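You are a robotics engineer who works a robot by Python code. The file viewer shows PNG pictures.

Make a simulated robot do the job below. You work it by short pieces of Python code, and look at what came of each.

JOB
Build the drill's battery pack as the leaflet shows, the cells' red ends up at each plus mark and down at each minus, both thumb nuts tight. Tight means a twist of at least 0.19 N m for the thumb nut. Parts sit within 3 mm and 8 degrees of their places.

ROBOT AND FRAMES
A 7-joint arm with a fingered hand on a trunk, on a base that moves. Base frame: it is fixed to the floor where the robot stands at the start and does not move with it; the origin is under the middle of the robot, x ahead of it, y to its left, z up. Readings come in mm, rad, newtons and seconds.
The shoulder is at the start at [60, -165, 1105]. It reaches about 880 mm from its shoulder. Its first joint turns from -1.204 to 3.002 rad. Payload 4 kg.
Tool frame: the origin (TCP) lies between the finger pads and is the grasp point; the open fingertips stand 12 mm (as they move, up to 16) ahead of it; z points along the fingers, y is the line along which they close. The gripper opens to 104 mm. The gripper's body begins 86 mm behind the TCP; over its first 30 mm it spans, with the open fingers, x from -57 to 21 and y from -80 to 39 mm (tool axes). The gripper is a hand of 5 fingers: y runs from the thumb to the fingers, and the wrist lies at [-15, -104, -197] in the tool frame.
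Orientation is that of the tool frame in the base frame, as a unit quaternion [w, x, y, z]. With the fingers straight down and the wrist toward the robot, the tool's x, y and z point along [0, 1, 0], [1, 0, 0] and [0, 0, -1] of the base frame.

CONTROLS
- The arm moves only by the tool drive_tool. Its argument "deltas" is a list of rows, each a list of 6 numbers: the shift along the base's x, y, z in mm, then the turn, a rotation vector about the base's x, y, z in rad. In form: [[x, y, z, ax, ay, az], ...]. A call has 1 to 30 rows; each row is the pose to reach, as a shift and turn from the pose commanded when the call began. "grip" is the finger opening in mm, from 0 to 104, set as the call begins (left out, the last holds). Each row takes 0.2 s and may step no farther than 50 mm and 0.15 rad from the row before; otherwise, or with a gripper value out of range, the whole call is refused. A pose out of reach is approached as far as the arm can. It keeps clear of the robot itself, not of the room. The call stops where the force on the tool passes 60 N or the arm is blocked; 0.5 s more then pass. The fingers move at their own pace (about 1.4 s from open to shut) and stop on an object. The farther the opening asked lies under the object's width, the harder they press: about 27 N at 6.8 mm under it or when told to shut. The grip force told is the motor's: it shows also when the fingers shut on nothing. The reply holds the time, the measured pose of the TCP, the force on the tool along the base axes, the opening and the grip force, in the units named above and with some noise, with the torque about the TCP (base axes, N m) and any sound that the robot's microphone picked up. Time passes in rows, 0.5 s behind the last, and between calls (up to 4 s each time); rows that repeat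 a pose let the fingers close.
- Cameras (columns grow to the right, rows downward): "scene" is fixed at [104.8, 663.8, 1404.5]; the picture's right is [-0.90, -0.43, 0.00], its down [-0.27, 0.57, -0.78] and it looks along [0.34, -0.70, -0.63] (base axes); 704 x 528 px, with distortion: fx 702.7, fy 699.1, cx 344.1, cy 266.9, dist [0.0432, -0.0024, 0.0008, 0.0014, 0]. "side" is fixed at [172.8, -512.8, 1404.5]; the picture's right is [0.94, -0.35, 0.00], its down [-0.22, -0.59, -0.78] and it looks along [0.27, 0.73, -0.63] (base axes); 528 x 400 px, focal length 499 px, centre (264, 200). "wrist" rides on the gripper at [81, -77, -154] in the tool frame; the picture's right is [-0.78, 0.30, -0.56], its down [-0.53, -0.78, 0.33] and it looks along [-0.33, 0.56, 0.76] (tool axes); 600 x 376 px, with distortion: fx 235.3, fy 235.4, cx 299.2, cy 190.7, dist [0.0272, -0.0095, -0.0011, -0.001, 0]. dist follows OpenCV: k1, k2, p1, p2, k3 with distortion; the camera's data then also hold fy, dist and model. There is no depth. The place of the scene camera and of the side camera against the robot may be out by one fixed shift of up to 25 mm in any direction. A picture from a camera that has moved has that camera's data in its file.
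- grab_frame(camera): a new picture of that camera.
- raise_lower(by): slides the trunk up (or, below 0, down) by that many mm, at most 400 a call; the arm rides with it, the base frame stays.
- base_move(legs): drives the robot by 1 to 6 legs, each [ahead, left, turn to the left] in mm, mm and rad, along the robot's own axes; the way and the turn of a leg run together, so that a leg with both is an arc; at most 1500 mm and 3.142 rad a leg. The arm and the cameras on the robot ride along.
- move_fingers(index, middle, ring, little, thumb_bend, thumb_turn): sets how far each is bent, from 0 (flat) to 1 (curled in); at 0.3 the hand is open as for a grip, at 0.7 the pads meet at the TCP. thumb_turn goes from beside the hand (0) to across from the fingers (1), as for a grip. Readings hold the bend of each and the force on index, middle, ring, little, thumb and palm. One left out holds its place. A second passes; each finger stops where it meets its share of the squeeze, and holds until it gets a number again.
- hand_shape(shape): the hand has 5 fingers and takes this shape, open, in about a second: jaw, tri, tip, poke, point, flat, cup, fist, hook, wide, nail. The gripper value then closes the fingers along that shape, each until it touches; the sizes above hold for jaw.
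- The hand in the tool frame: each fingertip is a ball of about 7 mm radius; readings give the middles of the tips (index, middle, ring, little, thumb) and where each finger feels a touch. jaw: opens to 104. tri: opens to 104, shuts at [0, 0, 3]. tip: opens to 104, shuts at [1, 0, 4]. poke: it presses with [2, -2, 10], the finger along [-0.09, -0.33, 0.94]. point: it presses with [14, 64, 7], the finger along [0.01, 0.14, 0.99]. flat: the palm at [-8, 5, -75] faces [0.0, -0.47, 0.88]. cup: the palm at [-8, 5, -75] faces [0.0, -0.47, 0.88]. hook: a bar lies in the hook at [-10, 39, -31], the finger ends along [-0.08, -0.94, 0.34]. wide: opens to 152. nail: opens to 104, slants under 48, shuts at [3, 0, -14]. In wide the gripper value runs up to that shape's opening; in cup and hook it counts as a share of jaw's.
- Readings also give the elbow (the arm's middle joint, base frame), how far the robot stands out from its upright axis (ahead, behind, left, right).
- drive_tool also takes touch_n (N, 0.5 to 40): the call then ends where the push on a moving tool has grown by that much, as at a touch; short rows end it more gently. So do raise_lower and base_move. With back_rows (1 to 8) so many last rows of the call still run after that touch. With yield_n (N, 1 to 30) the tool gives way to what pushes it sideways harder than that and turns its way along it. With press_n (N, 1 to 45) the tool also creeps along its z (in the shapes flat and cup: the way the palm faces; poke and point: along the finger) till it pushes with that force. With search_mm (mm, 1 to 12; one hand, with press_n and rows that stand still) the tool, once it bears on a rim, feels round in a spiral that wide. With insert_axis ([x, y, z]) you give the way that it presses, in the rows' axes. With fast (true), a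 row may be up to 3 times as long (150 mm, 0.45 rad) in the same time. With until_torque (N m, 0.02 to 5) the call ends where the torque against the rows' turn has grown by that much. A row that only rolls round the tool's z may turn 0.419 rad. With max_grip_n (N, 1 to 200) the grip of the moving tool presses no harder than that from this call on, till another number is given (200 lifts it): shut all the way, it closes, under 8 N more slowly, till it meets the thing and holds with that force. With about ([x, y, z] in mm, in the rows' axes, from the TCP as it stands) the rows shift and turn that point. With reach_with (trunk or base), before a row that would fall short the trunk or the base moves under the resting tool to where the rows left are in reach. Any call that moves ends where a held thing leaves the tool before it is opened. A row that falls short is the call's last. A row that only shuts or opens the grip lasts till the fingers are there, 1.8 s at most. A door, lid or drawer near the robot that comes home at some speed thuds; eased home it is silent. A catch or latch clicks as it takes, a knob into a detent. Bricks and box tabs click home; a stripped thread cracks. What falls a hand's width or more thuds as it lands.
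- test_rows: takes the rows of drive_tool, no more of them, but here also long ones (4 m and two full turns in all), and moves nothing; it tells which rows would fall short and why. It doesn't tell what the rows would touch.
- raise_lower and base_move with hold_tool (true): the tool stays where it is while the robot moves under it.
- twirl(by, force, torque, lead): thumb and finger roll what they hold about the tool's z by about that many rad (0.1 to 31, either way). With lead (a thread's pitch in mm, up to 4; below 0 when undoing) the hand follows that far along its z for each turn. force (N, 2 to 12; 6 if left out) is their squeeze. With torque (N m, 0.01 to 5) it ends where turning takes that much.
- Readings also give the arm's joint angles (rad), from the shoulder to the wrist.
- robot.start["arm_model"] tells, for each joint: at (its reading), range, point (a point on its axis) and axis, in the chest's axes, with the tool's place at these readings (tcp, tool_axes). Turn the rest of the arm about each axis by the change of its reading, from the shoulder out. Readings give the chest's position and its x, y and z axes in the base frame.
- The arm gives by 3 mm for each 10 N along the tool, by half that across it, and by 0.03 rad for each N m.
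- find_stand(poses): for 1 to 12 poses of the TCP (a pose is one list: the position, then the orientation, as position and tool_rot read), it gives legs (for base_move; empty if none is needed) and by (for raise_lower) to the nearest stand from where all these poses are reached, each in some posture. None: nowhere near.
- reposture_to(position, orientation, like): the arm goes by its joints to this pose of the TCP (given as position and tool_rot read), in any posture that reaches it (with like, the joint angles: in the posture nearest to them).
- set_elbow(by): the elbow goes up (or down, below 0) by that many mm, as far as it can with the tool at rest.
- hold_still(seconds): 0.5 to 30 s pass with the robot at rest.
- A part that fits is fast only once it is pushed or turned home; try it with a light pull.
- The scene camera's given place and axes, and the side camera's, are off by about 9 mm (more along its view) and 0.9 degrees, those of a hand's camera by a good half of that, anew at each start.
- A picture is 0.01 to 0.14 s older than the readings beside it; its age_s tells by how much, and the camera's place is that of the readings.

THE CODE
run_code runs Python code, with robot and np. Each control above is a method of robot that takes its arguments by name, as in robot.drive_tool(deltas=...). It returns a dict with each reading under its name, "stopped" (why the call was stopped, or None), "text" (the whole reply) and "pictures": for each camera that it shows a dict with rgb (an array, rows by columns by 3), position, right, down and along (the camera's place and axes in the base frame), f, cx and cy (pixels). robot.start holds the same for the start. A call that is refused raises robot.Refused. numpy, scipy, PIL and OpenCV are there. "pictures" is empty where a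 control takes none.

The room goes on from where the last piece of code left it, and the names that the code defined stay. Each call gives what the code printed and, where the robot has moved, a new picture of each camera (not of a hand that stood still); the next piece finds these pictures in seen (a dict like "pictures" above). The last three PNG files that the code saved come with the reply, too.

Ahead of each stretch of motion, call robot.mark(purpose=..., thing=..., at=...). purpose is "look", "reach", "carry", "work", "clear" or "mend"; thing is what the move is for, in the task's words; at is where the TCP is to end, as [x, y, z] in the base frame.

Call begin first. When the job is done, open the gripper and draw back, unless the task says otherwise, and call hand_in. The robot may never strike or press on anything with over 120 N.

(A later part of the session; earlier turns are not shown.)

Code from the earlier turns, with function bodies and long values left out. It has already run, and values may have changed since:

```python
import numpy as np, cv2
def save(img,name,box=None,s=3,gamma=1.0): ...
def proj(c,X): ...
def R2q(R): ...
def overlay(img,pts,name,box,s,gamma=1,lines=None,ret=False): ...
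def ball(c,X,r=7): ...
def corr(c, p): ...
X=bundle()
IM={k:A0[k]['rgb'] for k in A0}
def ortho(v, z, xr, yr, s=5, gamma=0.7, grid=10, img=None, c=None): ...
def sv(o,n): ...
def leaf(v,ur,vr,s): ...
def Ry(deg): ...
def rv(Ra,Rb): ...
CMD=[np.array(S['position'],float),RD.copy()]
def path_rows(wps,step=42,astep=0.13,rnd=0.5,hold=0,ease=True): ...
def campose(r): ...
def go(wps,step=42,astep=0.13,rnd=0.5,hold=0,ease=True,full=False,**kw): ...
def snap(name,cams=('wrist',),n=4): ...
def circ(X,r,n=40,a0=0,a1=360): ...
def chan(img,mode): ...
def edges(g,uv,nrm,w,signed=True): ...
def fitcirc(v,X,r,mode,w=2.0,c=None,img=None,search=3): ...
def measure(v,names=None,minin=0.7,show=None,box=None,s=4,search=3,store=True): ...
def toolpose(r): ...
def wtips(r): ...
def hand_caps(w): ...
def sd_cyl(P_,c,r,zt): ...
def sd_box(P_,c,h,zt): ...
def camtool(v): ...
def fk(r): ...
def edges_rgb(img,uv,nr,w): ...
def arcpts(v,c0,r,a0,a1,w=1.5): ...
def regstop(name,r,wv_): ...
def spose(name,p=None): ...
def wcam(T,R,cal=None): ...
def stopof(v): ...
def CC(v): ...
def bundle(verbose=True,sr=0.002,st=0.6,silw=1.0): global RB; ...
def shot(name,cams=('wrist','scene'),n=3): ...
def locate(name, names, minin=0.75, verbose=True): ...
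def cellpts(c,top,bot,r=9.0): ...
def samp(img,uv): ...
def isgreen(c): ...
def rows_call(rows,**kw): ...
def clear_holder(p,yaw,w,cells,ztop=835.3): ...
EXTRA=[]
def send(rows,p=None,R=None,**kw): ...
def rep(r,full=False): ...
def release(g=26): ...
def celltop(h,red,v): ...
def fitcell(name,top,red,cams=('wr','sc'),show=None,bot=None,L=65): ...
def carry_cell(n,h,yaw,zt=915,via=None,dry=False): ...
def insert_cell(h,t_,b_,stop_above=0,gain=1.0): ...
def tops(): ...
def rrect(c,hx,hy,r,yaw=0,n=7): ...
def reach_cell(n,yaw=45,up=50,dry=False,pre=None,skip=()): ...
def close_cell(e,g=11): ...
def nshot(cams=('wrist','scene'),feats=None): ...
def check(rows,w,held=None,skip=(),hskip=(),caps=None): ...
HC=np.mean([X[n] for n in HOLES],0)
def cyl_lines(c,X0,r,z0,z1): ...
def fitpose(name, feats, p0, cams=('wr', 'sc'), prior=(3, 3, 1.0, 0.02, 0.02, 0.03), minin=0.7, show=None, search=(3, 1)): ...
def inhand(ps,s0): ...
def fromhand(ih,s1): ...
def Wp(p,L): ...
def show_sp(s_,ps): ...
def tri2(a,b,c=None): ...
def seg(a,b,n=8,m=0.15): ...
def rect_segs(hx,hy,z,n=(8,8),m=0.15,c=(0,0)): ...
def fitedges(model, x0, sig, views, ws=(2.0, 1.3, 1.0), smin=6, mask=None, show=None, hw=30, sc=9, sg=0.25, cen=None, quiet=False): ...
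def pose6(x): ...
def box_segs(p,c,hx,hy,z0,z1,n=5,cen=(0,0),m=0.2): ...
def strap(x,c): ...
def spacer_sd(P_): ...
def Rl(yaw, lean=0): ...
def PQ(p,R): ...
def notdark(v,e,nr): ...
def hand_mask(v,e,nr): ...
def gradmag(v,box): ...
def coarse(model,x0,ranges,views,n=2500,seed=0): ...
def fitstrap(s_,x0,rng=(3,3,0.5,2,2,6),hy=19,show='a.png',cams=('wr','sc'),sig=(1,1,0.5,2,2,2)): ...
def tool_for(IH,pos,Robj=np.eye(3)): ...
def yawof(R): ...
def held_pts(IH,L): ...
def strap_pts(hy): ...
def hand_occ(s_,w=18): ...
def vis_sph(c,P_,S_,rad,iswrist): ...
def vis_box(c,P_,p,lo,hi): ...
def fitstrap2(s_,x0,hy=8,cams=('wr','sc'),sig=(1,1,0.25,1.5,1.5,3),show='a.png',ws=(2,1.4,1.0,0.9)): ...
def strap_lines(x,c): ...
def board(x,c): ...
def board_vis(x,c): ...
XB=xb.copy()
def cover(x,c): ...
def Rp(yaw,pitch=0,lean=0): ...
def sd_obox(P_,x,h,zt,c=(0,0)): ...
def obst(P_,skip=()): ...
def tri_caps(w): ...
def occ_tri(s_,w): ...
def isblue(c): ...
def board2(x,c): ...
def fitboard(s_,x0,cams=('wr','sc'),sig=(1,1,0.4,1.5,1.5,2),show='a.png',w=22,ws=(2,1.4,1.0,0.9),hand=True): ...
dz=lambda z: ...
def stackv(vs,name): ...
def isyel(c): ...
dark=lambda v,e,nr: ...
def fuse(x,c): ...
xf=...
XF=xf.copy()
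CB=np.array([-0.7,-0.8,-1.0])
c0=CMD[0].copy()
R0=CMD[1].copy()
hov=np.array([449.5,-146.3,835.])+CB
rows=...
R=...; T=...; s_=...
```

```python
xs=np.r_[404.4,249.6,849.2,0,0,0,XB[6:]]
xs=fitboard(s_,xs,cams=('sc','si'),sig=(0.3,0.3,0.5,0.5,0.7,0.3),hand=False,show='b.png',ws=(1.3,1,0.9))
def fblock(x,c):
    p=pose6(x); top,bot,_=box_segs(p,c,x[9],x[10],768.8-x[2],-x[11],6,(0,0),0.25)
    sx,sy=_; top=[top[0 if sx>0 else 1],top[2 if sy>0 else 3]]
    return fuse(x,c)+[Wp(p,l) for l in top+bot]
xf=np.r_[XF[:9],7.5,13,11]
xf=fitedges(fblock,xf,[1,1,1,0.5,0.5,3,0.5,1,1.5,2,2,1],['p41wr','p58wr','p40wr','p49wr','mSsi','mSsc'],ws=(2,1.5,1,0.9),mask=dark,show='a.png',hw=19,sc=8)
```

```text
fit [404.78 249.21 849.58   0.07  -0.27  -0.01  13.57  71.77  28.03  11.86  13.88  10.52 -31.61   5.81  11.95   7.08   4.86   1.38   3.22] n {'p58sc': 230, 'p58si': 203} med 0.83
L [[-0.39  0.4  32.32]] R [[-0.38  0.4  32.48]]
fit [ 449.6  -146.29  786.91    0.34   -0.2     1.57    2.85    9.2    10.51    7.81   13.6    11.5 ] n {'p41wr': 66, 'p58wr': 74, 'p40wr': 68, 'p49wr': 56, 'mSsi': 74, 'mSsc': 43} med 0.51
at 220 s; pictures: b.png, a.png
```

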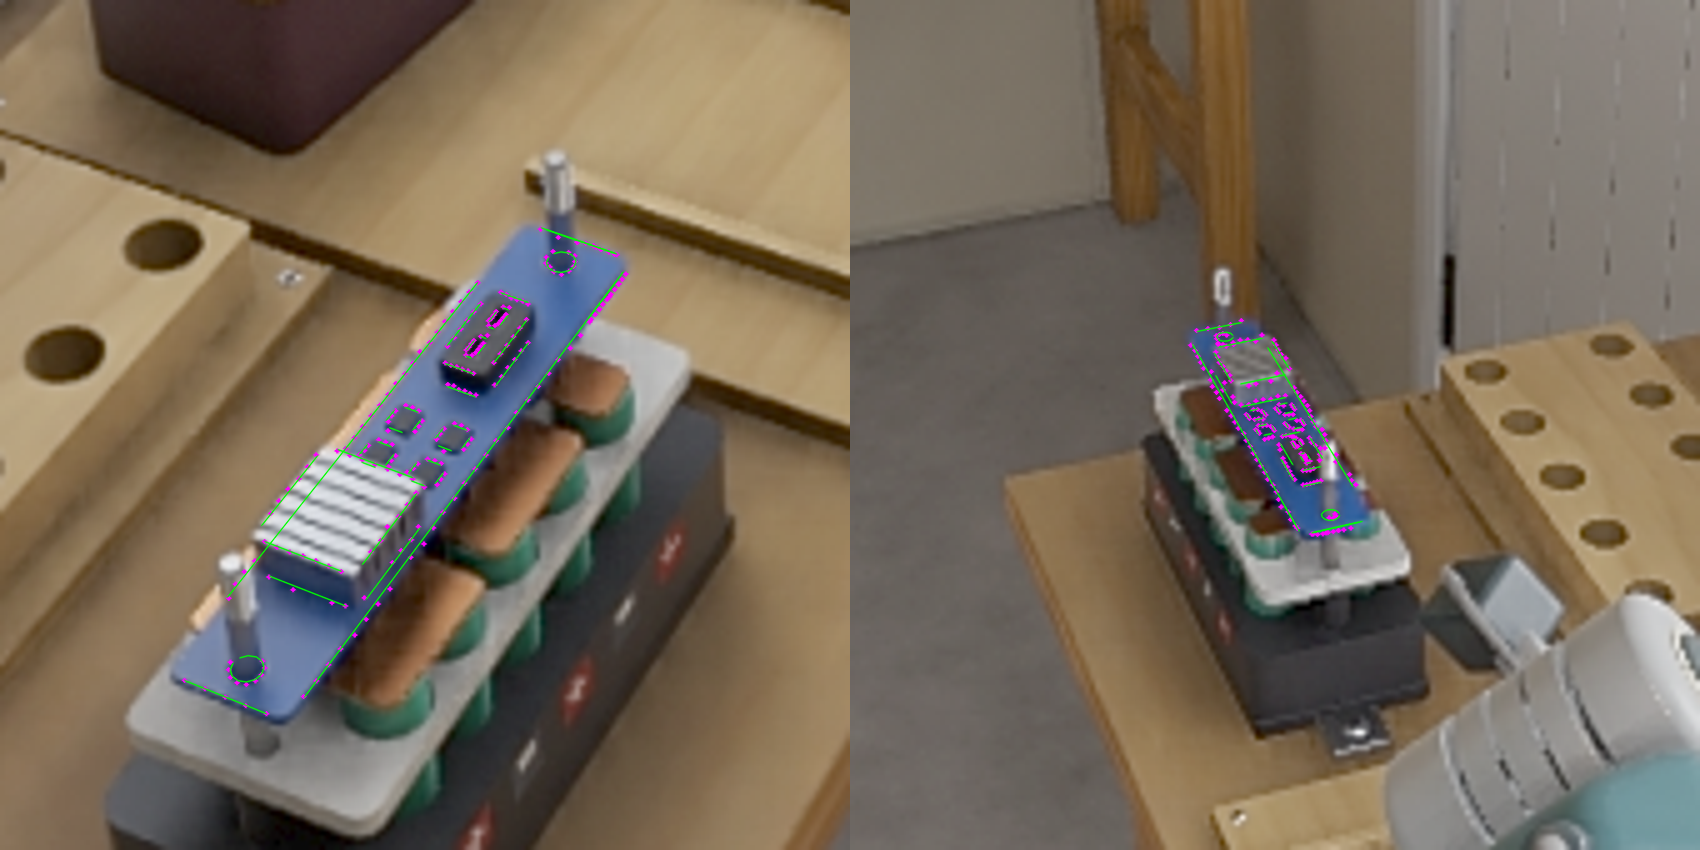

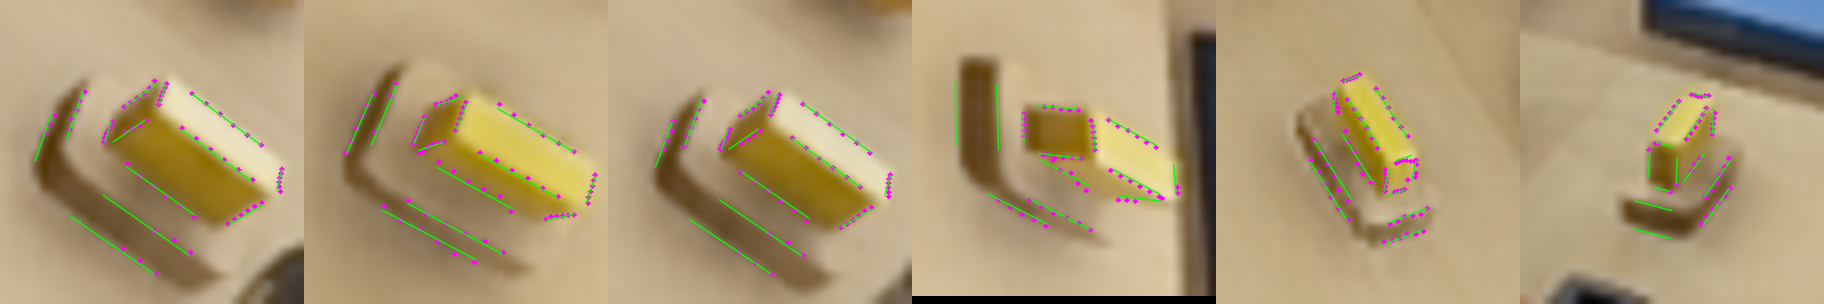

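```python
XF=xf.copy(); XS=xs.copy()
Rg=Ry(1.5); Tg=np.array([XF[0],XF[1],788.7])-Rg@[0.4,-0.8,0]
d=np.r_[Tg-T,rv(R,Rg)]; print(d[:3],np.degrees(d[3:]))
rows=[np.r_[d[:2]*min(1,f*2),d[2]*f,d[3:]*min(1,f*2)] for f in(0.1,0.26,0.46,0.68,0.86,0.96,1)]
r=send(rows,grip=18,touch_n=4)
s_,T,R=nshot(('wrist','scene'),feats=['nut1','nut2','covL','covR']); print(T-Tg,r['fingertips'])
save(IM[s_+'wr'],'a.png',(250,150,380,280),7,0.8)
```

```text
[  0.5   -1.03 -41.24] [ 0.31 -0.04  0.09]
t 224.2 pos [ 450.5 -146.9  788.9] d [1.2  1.23 1.14] drot [ 0.18  0.04 -0.03] F [0.5, 0.3, -0.4] M [0.0, -0.03, 0.01] w 18.3 g 0.1 ff [0.0, 0.1, 0.0, 0.0, 0.1, 0.1] 
p59 n 2 rms 0.01 true [ 450.12 -146.45  788.58] true-cmd [0.82 1.67 0.82] [ 0.18  0.04 -0.08] true-read [-0.38  0.45 -0.32]
[-0.29  0.21 -0.12] [[0.5, 15.0, 4.0], [-8.5, -4.3, -47.2], [-24.7, -6.7, -54.6], [-36.3, -7.9, -60.3], [0.2, -17.4, 2.7]]
at 224 s; pictures: scene, wrist, side, a.png
```

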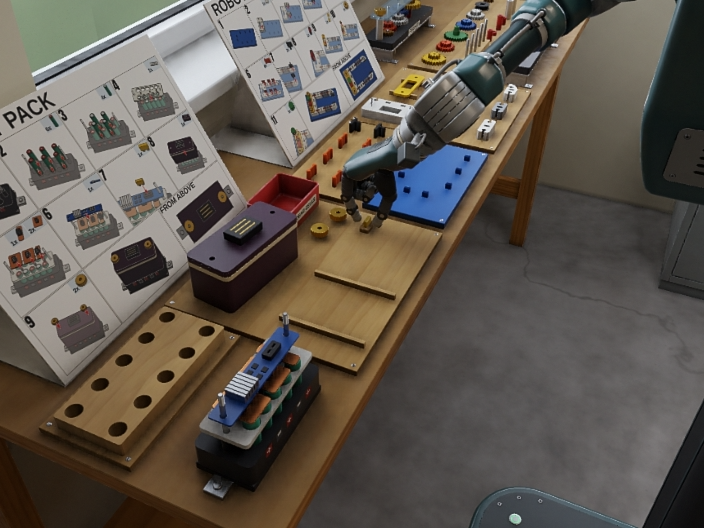

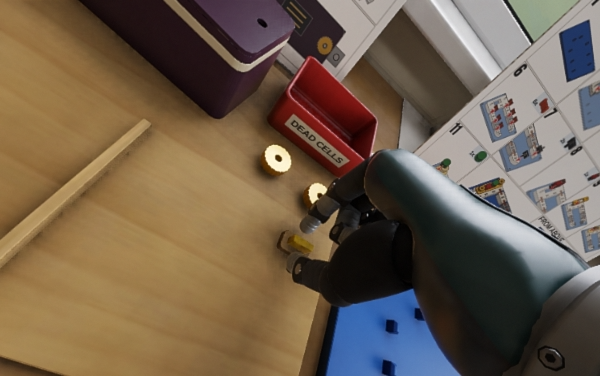

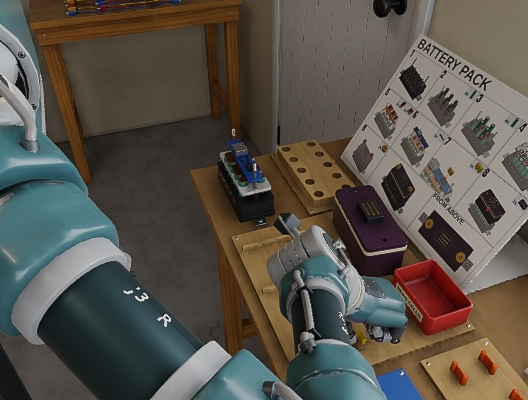

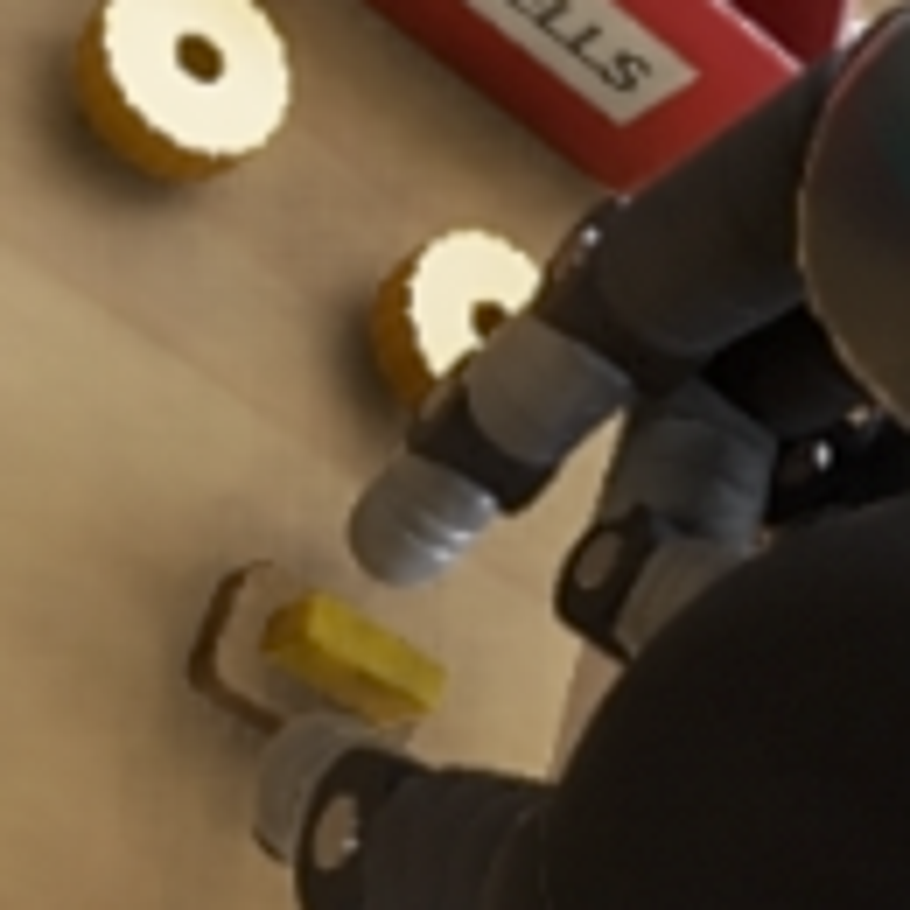

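```python
xf=fitedges(fblock,XF,[1,1,0.1,0,0,0,0,0,0,0,0,0],[s_+'wr'],ws=(1.5,1,0.9),mask=dark,show='b.png',hw=22,sc=14)
r=send([[0]*6]*4,grip=0,max_grip_n=14); print(r['fingertips'])
s_,T,R=nshot(('wrist','scene'),feats=['nut1','nut2','covL','covR'])
c=CC(s_+'wr'); overlay(IM[s_+'wr'],None,'a.png',(270,210,335,275),14,0.7,[proj(c,l) for l in fblock(xf,c)])
```

```text
fit [ 449.63 -146.2   786.9     0.34   -0.2     1.57    2.85    9.2    10.51    7.81   13.6    11.5 ] n {'p59wr': 40} med 0.77
t 226.2 pos [ 450.3 -147.2  788.9] d [1.   0.93 1.14] drot [ 0.18  0.04 -0.03] F [0.6, -0.5, -0.3] M [0.03, -0.02, -0.01] w 4.8 g 13.9 ff [11.9, 0.0, 0.0, 0.1, 11.9, 0.0] 
    mean force: [0.1, 0.01, 0.05]
    touch: [[0.7, 2.7, 2.8], -, -, -, [-0.5, -3.1, 2.2]]
[[1.9, 6.7, 3.0], [-7.8, -2.8, -57.1], [-25.4, -6.0, -63.2], [-36.7, -5.9, -70.1], [-0.6, -8.0, 1.9]]
p60 n 3 rms 0.02 true [ 449.93 -146.73  788.62] true-cmd [0.63 1.4  0.87] [ 0.15  0.05 -0.08] true-read [-0.37  0.47 -0.28]
at 226 s; pictures: scene, wrist, side, b.png, a.png
```

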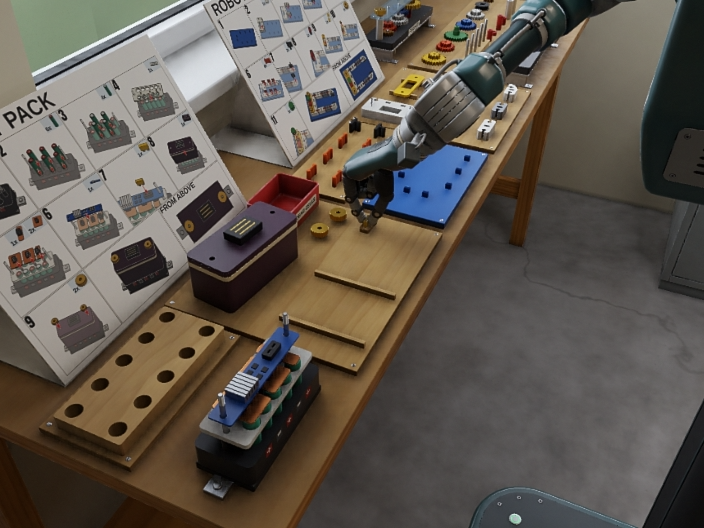

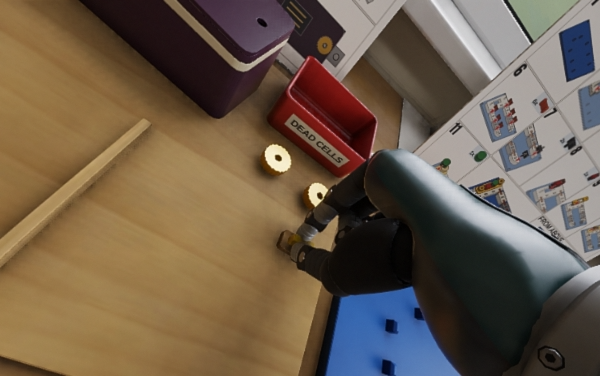

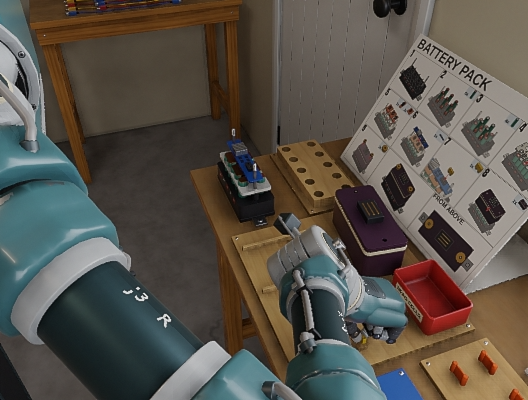

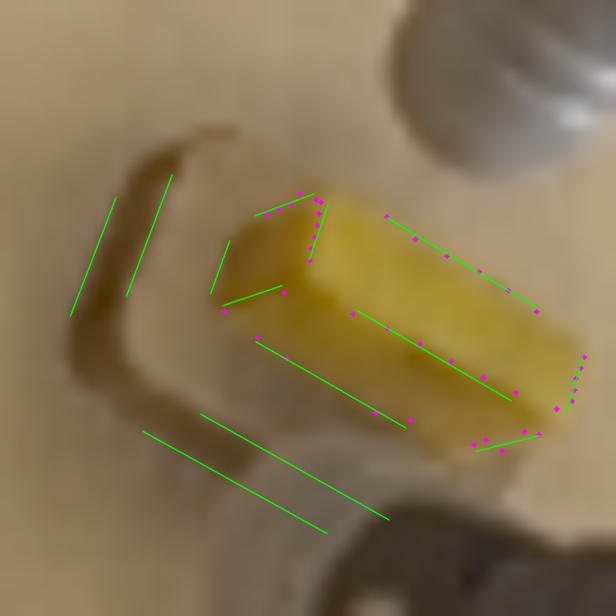

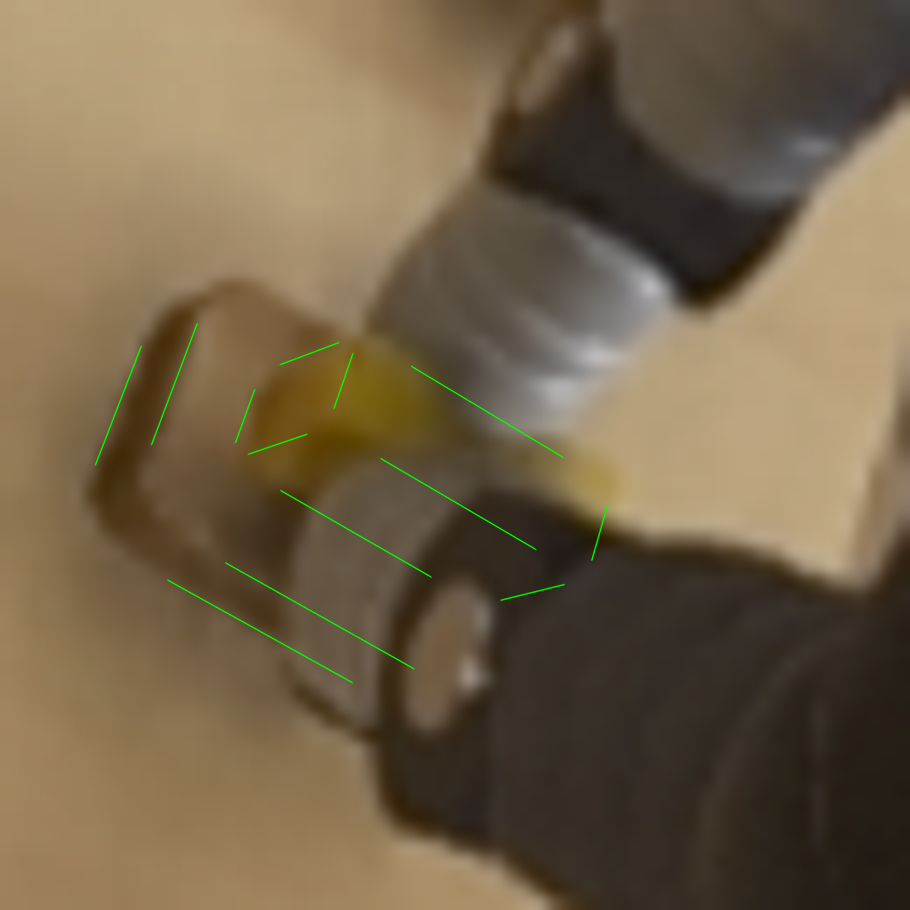

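```python
r=send([dz(-0.4),dz(-1.5),dz(-1.5)],grip=10); print(r['fingertips'])
r=send([[0]*6]*3,grip=0,max_grip_n=14); print(r['fingertips'])
s_,T,R=nshot(('wrist','scene'),feats=['nut1','nut2','covL','covR'])
c=CC(s_+'wr'); overlay(IM[s_+'wr'],None,'a.png',(270,210,335,275),14,0.7,[proj(c,l) for l in fblock(xf,c)])
```

```text
t 227.5 pos [ 450.3 -147.9  788.1] d [1.   0.23 1.84] drot [ 0.1  -0.04  0.13] F [-0.7, -0.2, 0.8] M [-0.03, 0.0, 0.01] w 8.0 g 0.1 ff [0.2, 0.0, 0.0, 0.1, 0.3, 0.0] 
[[0.7, 8.8, 3.9], [-7.8, -2.8, -57.1], [-25.4, -6.0, -63.2], [-37.0, -6.4, -69.3], [-0.2, -11.0, 2.4]]
t 228.7 pos [ 450.2 -148.3  788.3] d [ 0.9  -0.17  2.04] drot [ 0.02  0.04 -0.19] F [-1.8, -2.7, 0.0] M [-0.04, -0.04, -0.09] w 4.3 g 13.9 ff [14.2, 0.0, 0.0, 0.0, 14.3, 0.0] 
    mean force: [-0.11, -0.27, 0.32]
    touch: [[9.4, 2.5, 4.7], -, -, -, [0.2, -4.7, 1.9]]
[[9.2, 6.3, 3.3], [-8.4, -3.9, -52.1], [-25.9, -7.0, -60.0], [-36.1, -7.7, -66.5], [0.1, -8.9, 1.5]]
p61 n 2 rms 0.04 true [ 450.1  -147.49  787.27] true-cmd [0.8  0.64 1.01] [ 0.06  0.   -0.25] true-read [-0.1   0.81 -1.03]
at 229 s; pictures: scene, wrist, side, a.png
```

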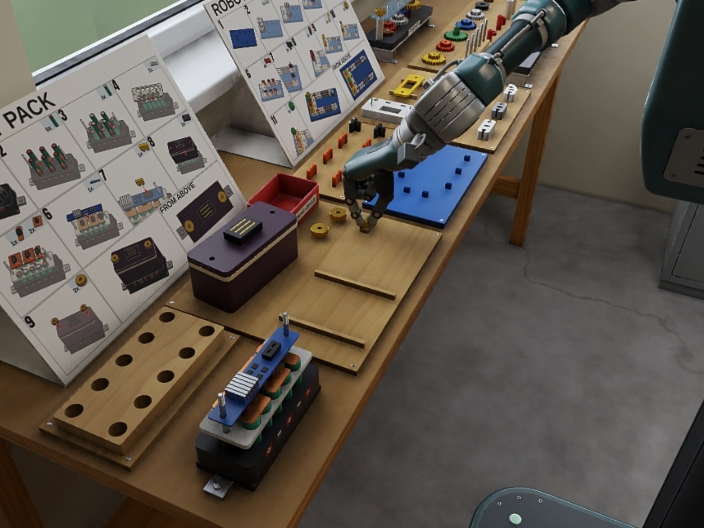

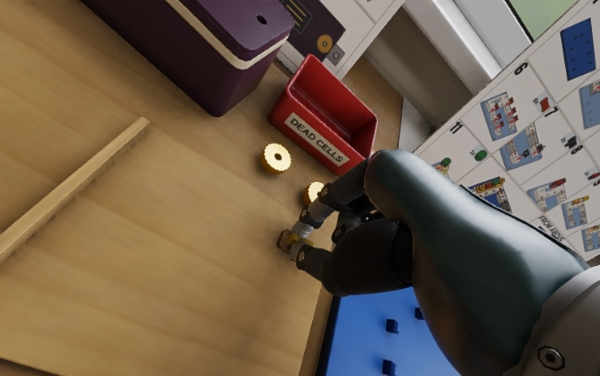

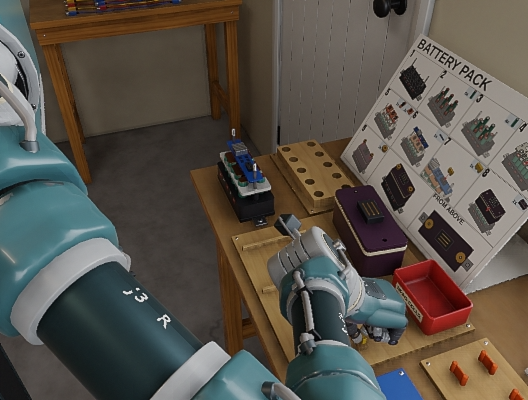

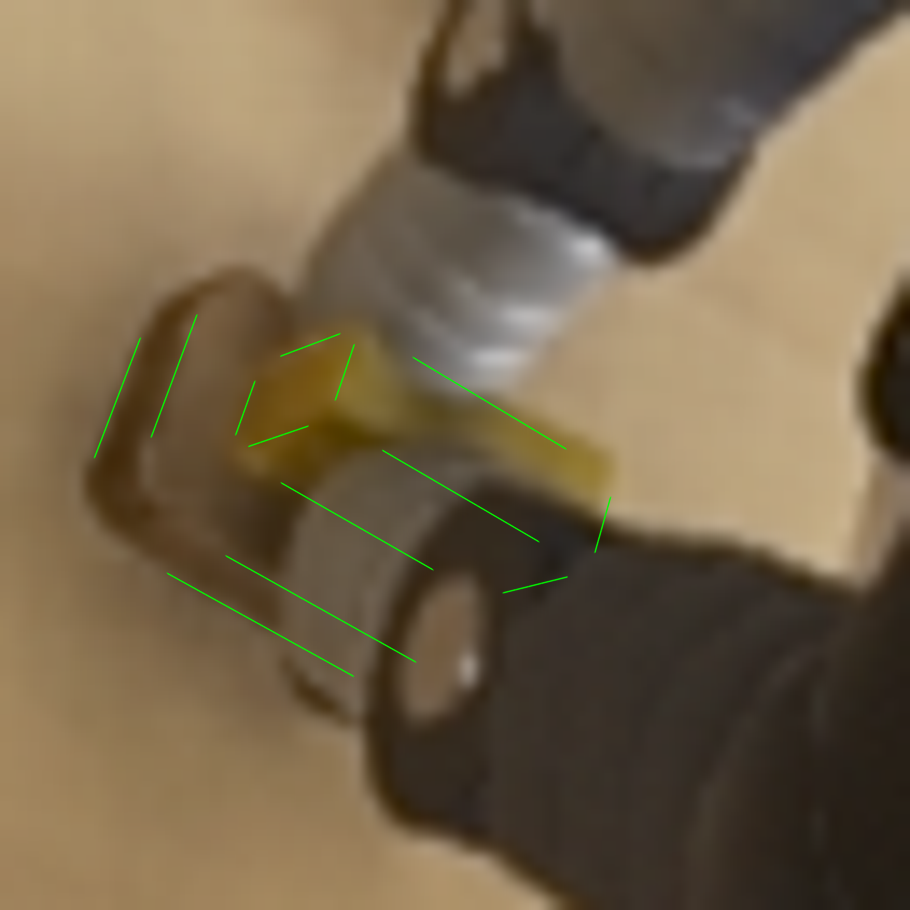

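```python
robot.mark(purpose='mend',thing='fuse',at=[450,-146.3,787.3])
r=send([dz(0),dz(3),dz(14),dz(27)],grip=24)
r=robot.hand_shape(shape='tri'); rep(r); print(r['fingertips'])
s_,T,R=nshot(('wrist','scene'),feats=['nut1','nut2','covL','covR'])
xf=fitedges(fblock,XF,[1,1,0.1,0.5,2,2,0,0,0,0,0,0],[s_+'wr',s_+'sc'],ws=(1.5,1,0.9),mask=dark,show='b.png',hw=22,sc=14)
```

```text
t 230.9 pos [ 450.8 -147.   815.5] d [1.5  1.13 2.24] drot [ 0.18 -0.12 -0.03] F [-0.3, -0.7, -0.8] M [0.01, -0.01, -0.01] w 24.4 g 0.1 ff [0.1, 0.0, 0.0, 0.0, 0.0, 0.0] 
t 231.8 pos [ 450.7 -146.9  815.1] d [1.4  1.23 1.84] drot [ 0.18  0.04 -0.03] F [-0.7, 0.7, 0.1] M [0.02, 0.02, 0.01] w 95.8 g 0.0 ff [0.1, 0.0, 0.0, 0.0, 0.0, 0.0] 
[[8.0, 54.4, 4.5], [-9.6, 54.5, 3.8], [-26.1, -7.3, -56.4], [-36.0, -7.7, -62.0], [-0.3, -59.6, 2.1]]
p62 n 3 rms 0.06 true [ 450.2  -146.35  813.87] true-cmd [0.9  1.78 0.61] [ 0.18  0.09 -0.08] true-read [-0.5   0.55 -1.23]
fit [ 449.74 -145.75  786.92    0.26    0.06    5.21    2.85    9.2    10.51    7.81   13.6    11.5 ] n {'p62wr': 66, 'p62sc': 60} med 0.65
at 232 s; pictures: scene, wrist, side, b.png
```

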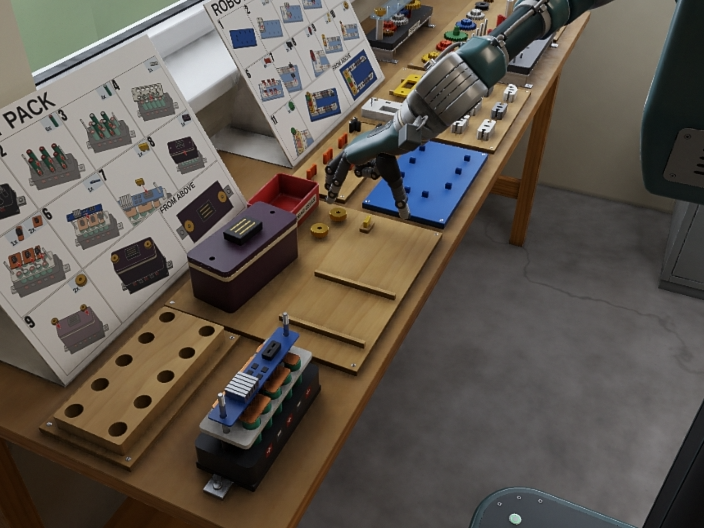

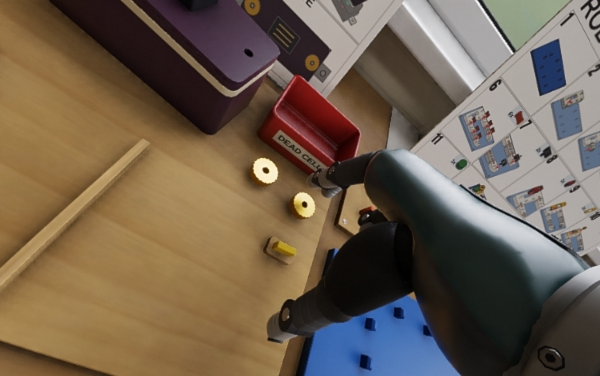

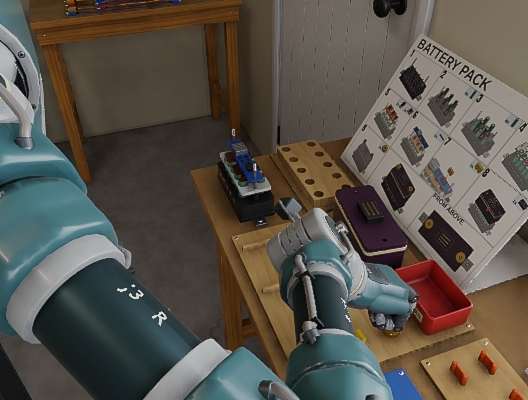

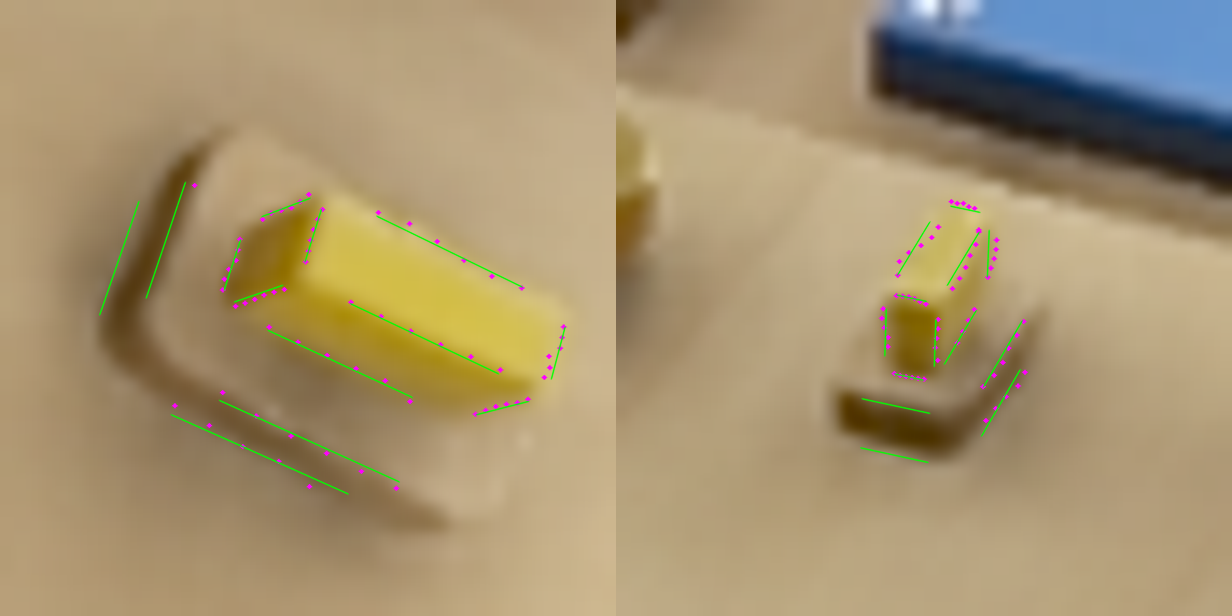

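```python
Rg=Ry(2.5); Tg=np.array([449.7,-145.8,787.3])-Rg@[-0.3,-0.7,0]
d=np.r_[Tg-T,rv(R,Rg)]; print(d[:3],np.degrees(d[3:]))
rows=[np.r_[d[:2]*min(1,f*2),d[2]*f,d[3:]*min(1,f*2)] for f in(0.04,0.12,0.27,0.5,0.76,0.94,1)]
r=send(rows,grip=18,touch_n=4); print(r['fingertips'])
s_,T,R=nshot(('wrist','scene'),feats=['nut1','nut2','covL','covR']); print(T-Tg)
xf=fitedges(fuse,xf[:9],[1,1,0.1,0,0,1,0,0,0],[s_+'wr'],ws=(1.5,1,0.9),mask=dark,show='b.png',hw=30,sc=14)
print(inhand(pose6(xf),s_)[0])
```

```text
[  0.19   0.88 -26.57] [-0.48 -0.06  1.09]
t 234.0 pos [ 450.3 -145.   787.3] d [0.81 2.25 0.61] drot [ 0.26  0.02 -0.15] F [0.4, 0.1, -0.3] M [0.02, -0.01, 0.0] w 17.5 g 0.0 ff [0.0, 0.0, 0.0, 0.0, 0.0, 0.0] 
[[8.1, 15.1, 4.9], [-8.6, 15.1, 3.3], [-26.1, -7.3, -56.4], [-36.0, -7.7, -62.0], [0.2, -14.4, 2.2]]
p63 n 2 rms 0.08 true [ 450.88 -144.76  787.31] true-cmd [1.39 2.49 0.62] [ 0.35  0.01 -0.25] true-read [0.58 0.24 0.01]
[0.5  0.71 0.01]
fit [ 450.11 -145.59  786.91    0.26    0.06    5.49    2.85    9.2    10.51] n {'p63wr': 37} med 0.66
[-0.8  -0.81  0.39]
at 234 s; pictures: scene, wrist, side, b.png
```

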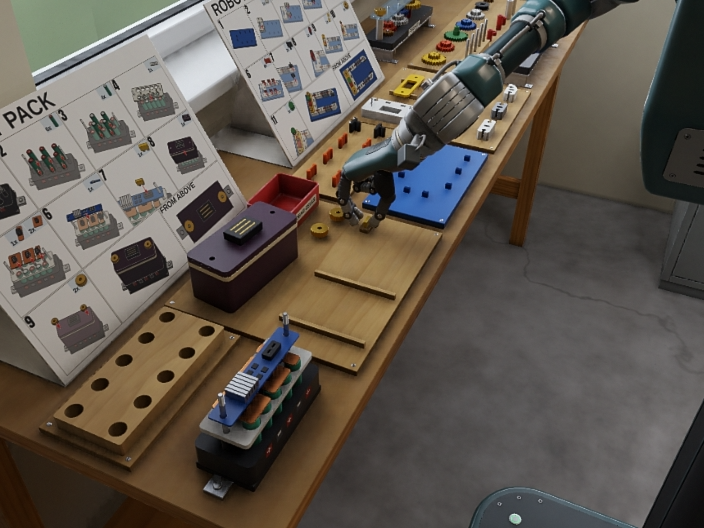

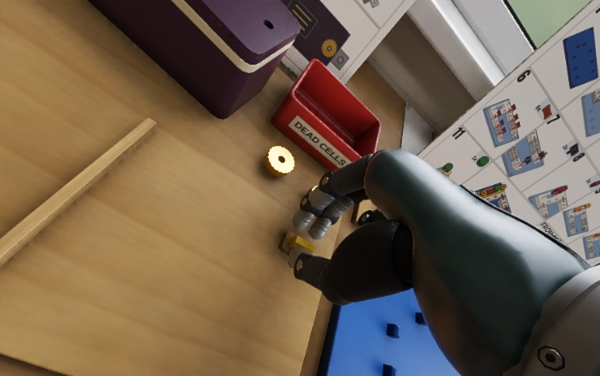

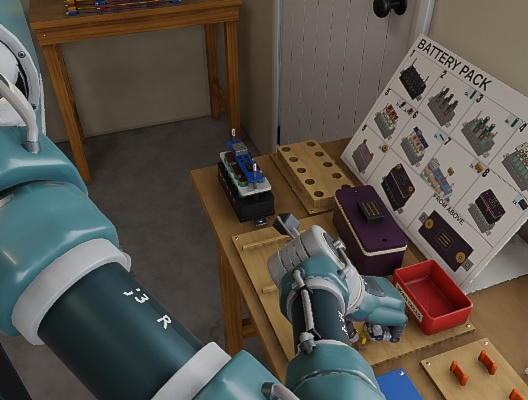

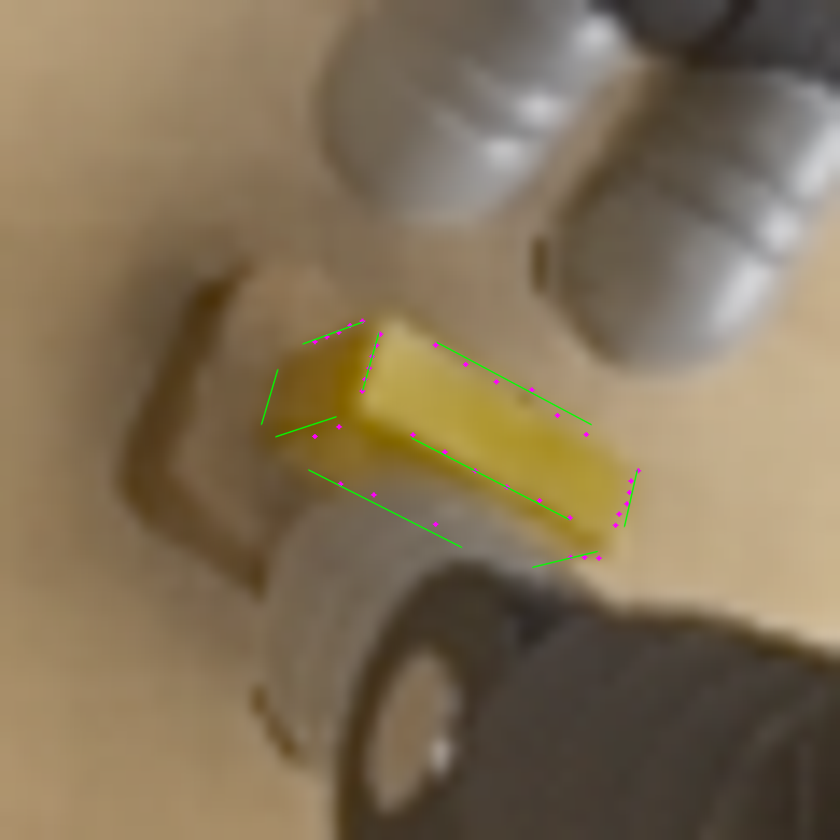

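```python
r=send([[0,-0.5,0]]*4,grip=3,max_grip_n=13); print(r['fingertips'])
s_,T,R=nshot(('wrist','scene'),feats=['nut1','nut2','covL','covR'])
c=CC(s_+'wr'); overlay(IM[s_+'wr'],None,'a.png',(270,210,335,275),14,0.7,[proj(c,l) for l in fuse(xf,c)])
```

```text
t 236.1 pos [ 450.9 -146.3  788.9] d [1.41 1.45 2.21] drot [ 0.26  0.02 -0.15] F [-0.5, -0.4, 1.3] M [-0.01, 0.0, 0.0] w 6.0 g 11.8 ff [4.1, 4.4, 0.0, 0.0, 8.9, 0.1] 
    mean force: [-0.32, -0.16, 0.05]
    touch: [[8.9, 4.3, 3.0], [-8.7, 3.2, 2.1], -, -, [0.3, -2.2, 3.4]]
[[9.3, 9.3, 3.8], [-9.0, 7.5, 3.1], [-25.3, -5.5, -65.0], [-36.5, -7.4, -69.6], [0.1, -7.4, 2.0]]
p64 n 2 rms 0.02 true [ 450.59 -145.94  788.2 ] true-cmd [1.1  1.81 1.51] [ 0.28  0.03 -0.18] true-read [-0.31  0.36 -0.7 ]
at 236 s; pictures: scene, wrist, side, a.png
```

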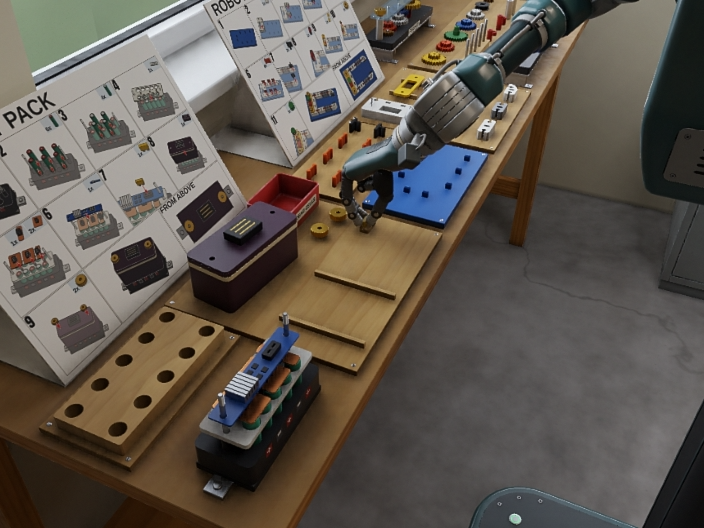

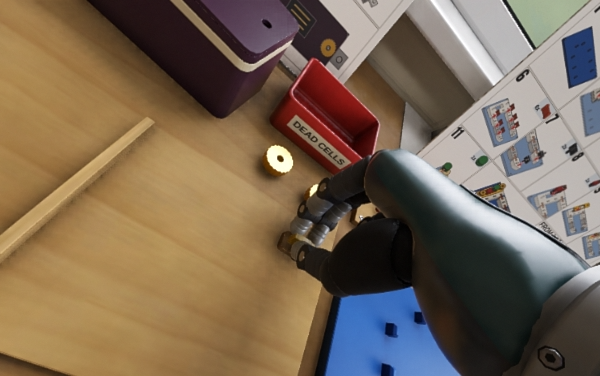

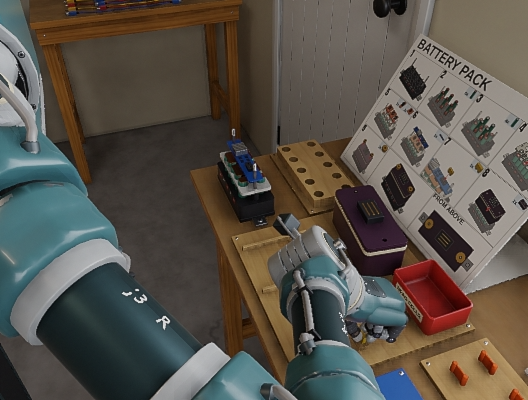

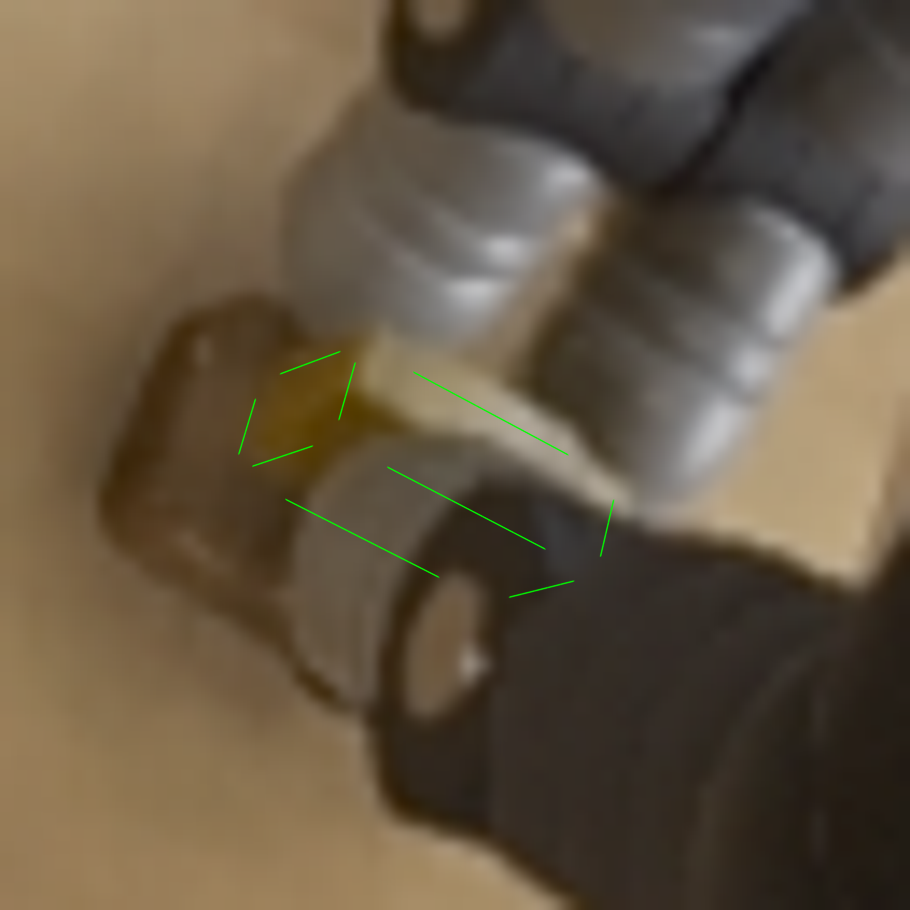

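```python
robot.mark(purpose='carry',thing='fuse',at=[404.4,217.7,868.5])
r=send([dz(2),dz(5),dz(9),dz(16),dz(25)]); print(r['fingertips'])
s_,T,R=nshot(('wrist','scene','side'),feats=['nut1','nut2','covL','covR'])
def crops(s_,P,ks=('wr','sc','si'),hw=22,sc=13,model=None,x=None,name='a.png',g=0.65):
    tl=[]
    for k in ks:
        v=s_+k; c=CC(v); u_=proj(c,P)[0].round()
        tl.append(overlay(IM[v],None,None,(u_[0]-hw,u_[1]-hw,u_[0]+hw,u_[1]+hw),sc,g,None if model is None else [proj(c,l) for l in model(x,c)],ret=True))
    sv(np.hstack(tl),name)
crops(s_,T-[0,0,8])
```

```text
t 237.8 pos [ 450.7 -145.7  812.7] d [1.21 2.05 1.01] drot [ 0.26  0.02 -0.15] F [-0.8, -0.3, 0.3] M [0.03, -0.01, -0.01] w 6.0 g 11.7 ff [4.2, 4.3, 0.1, 0.0, 8.6, 0.1] 
    touch: [[8.7, 4.5, 2.6], [-7.9, 2.8, 2.2], -, -, [-0.2, -2.1, 2.6]]
[[9.3, 9.3, 3.8], [-9.0, 7.5, 3.1], [-24.9, -5.4, -66.0], [-37.2, -5.6, -71.4], [0.1, -7.4, 2.0]]
p65 n 2 rms 0.02 true [ 450.35 -145.61  812.43] true-cmd [0.87 2.14 0.74] [ 0.24  0.01 -0.13] true-read [-0.35  0.09 -0.27]
at 238 s; pictures: scene, wrist, side, a.png
```

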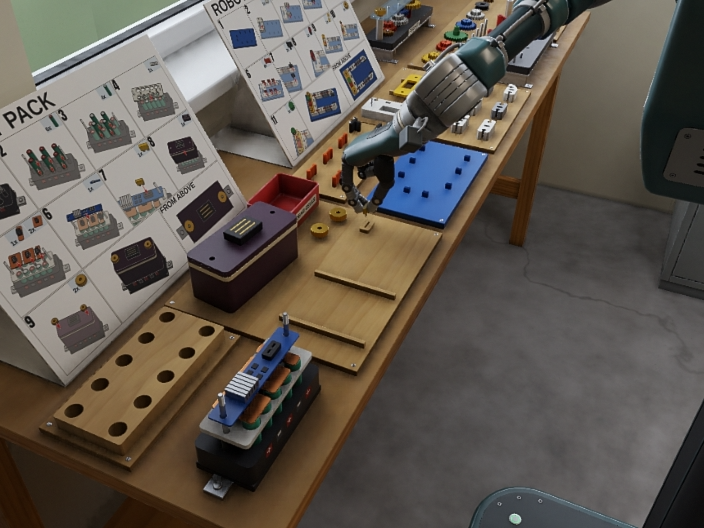

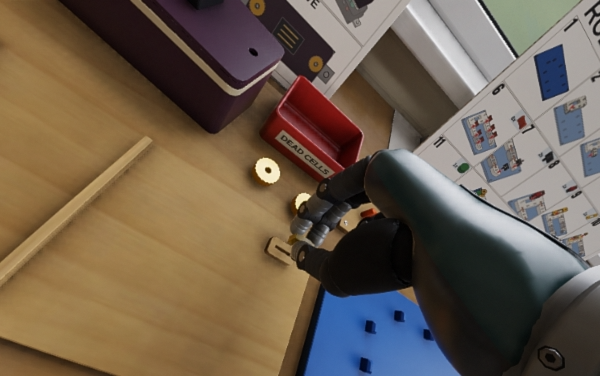

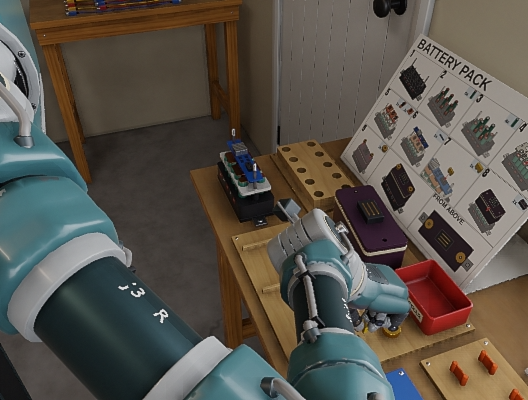

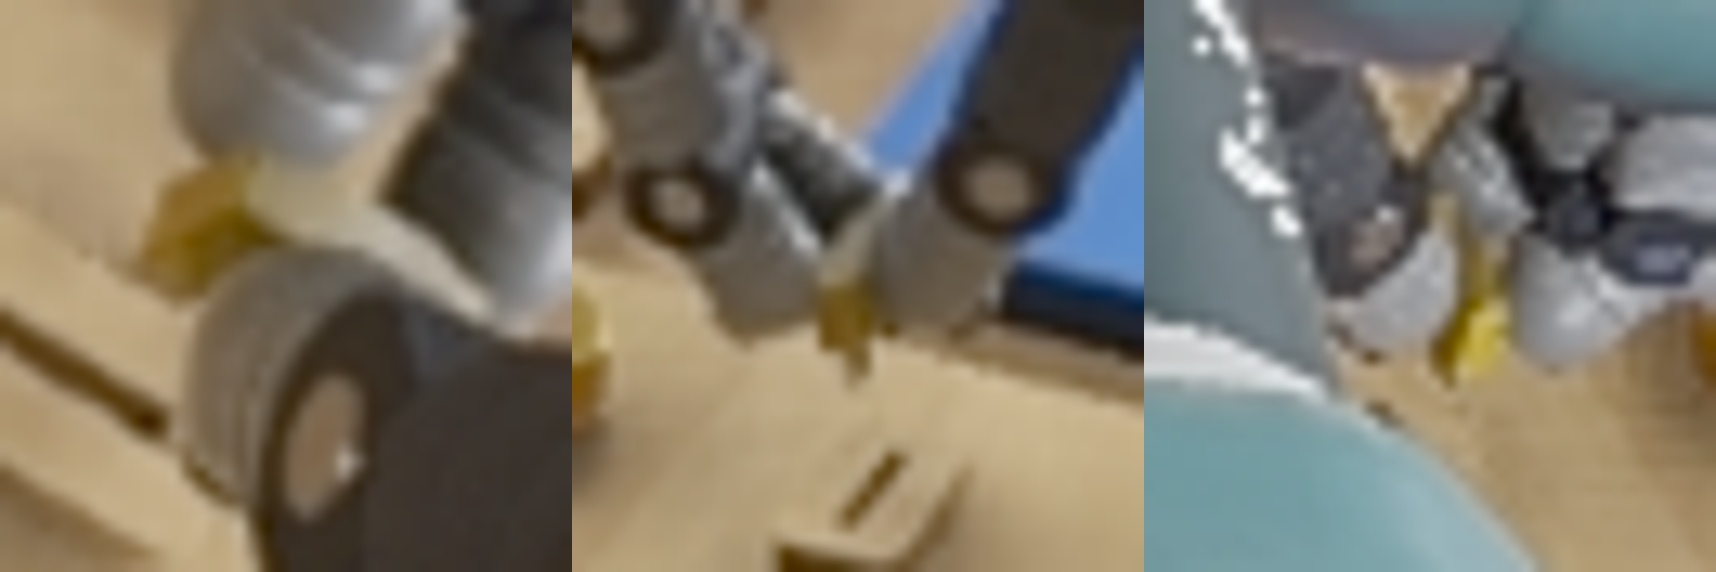

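```python
snap(s_,('wrist','scene','side'),10)
def blades(x,c):
    p=pose6(x); h=x[8]; L=[]
    for sgn in(1,-1):
        L.append(Wp(p,[[0,sgn*2.3,-h],[0,sgn*2.3,-h-6.5],[0,sgn*7.4,-h-6.5],[0,sgn*7.4,-h]]))
    return L
def fuseB(x,c): return fuse(x,c)+blades(x,c)
xh=np.r_[T+R@[-0.2,1.0,1.3],0,5,-2.6,2.85,9.3,10.8]
crops(s_,T-[0,0,8],hw=16,sc=18,model=fuseB,x=xh,name='a.png'); crops(s_,T-[0,0,8],hw=16,sc=18,name='b.png')
```

```text
at 238 s; pictures: a.png, b.png
```

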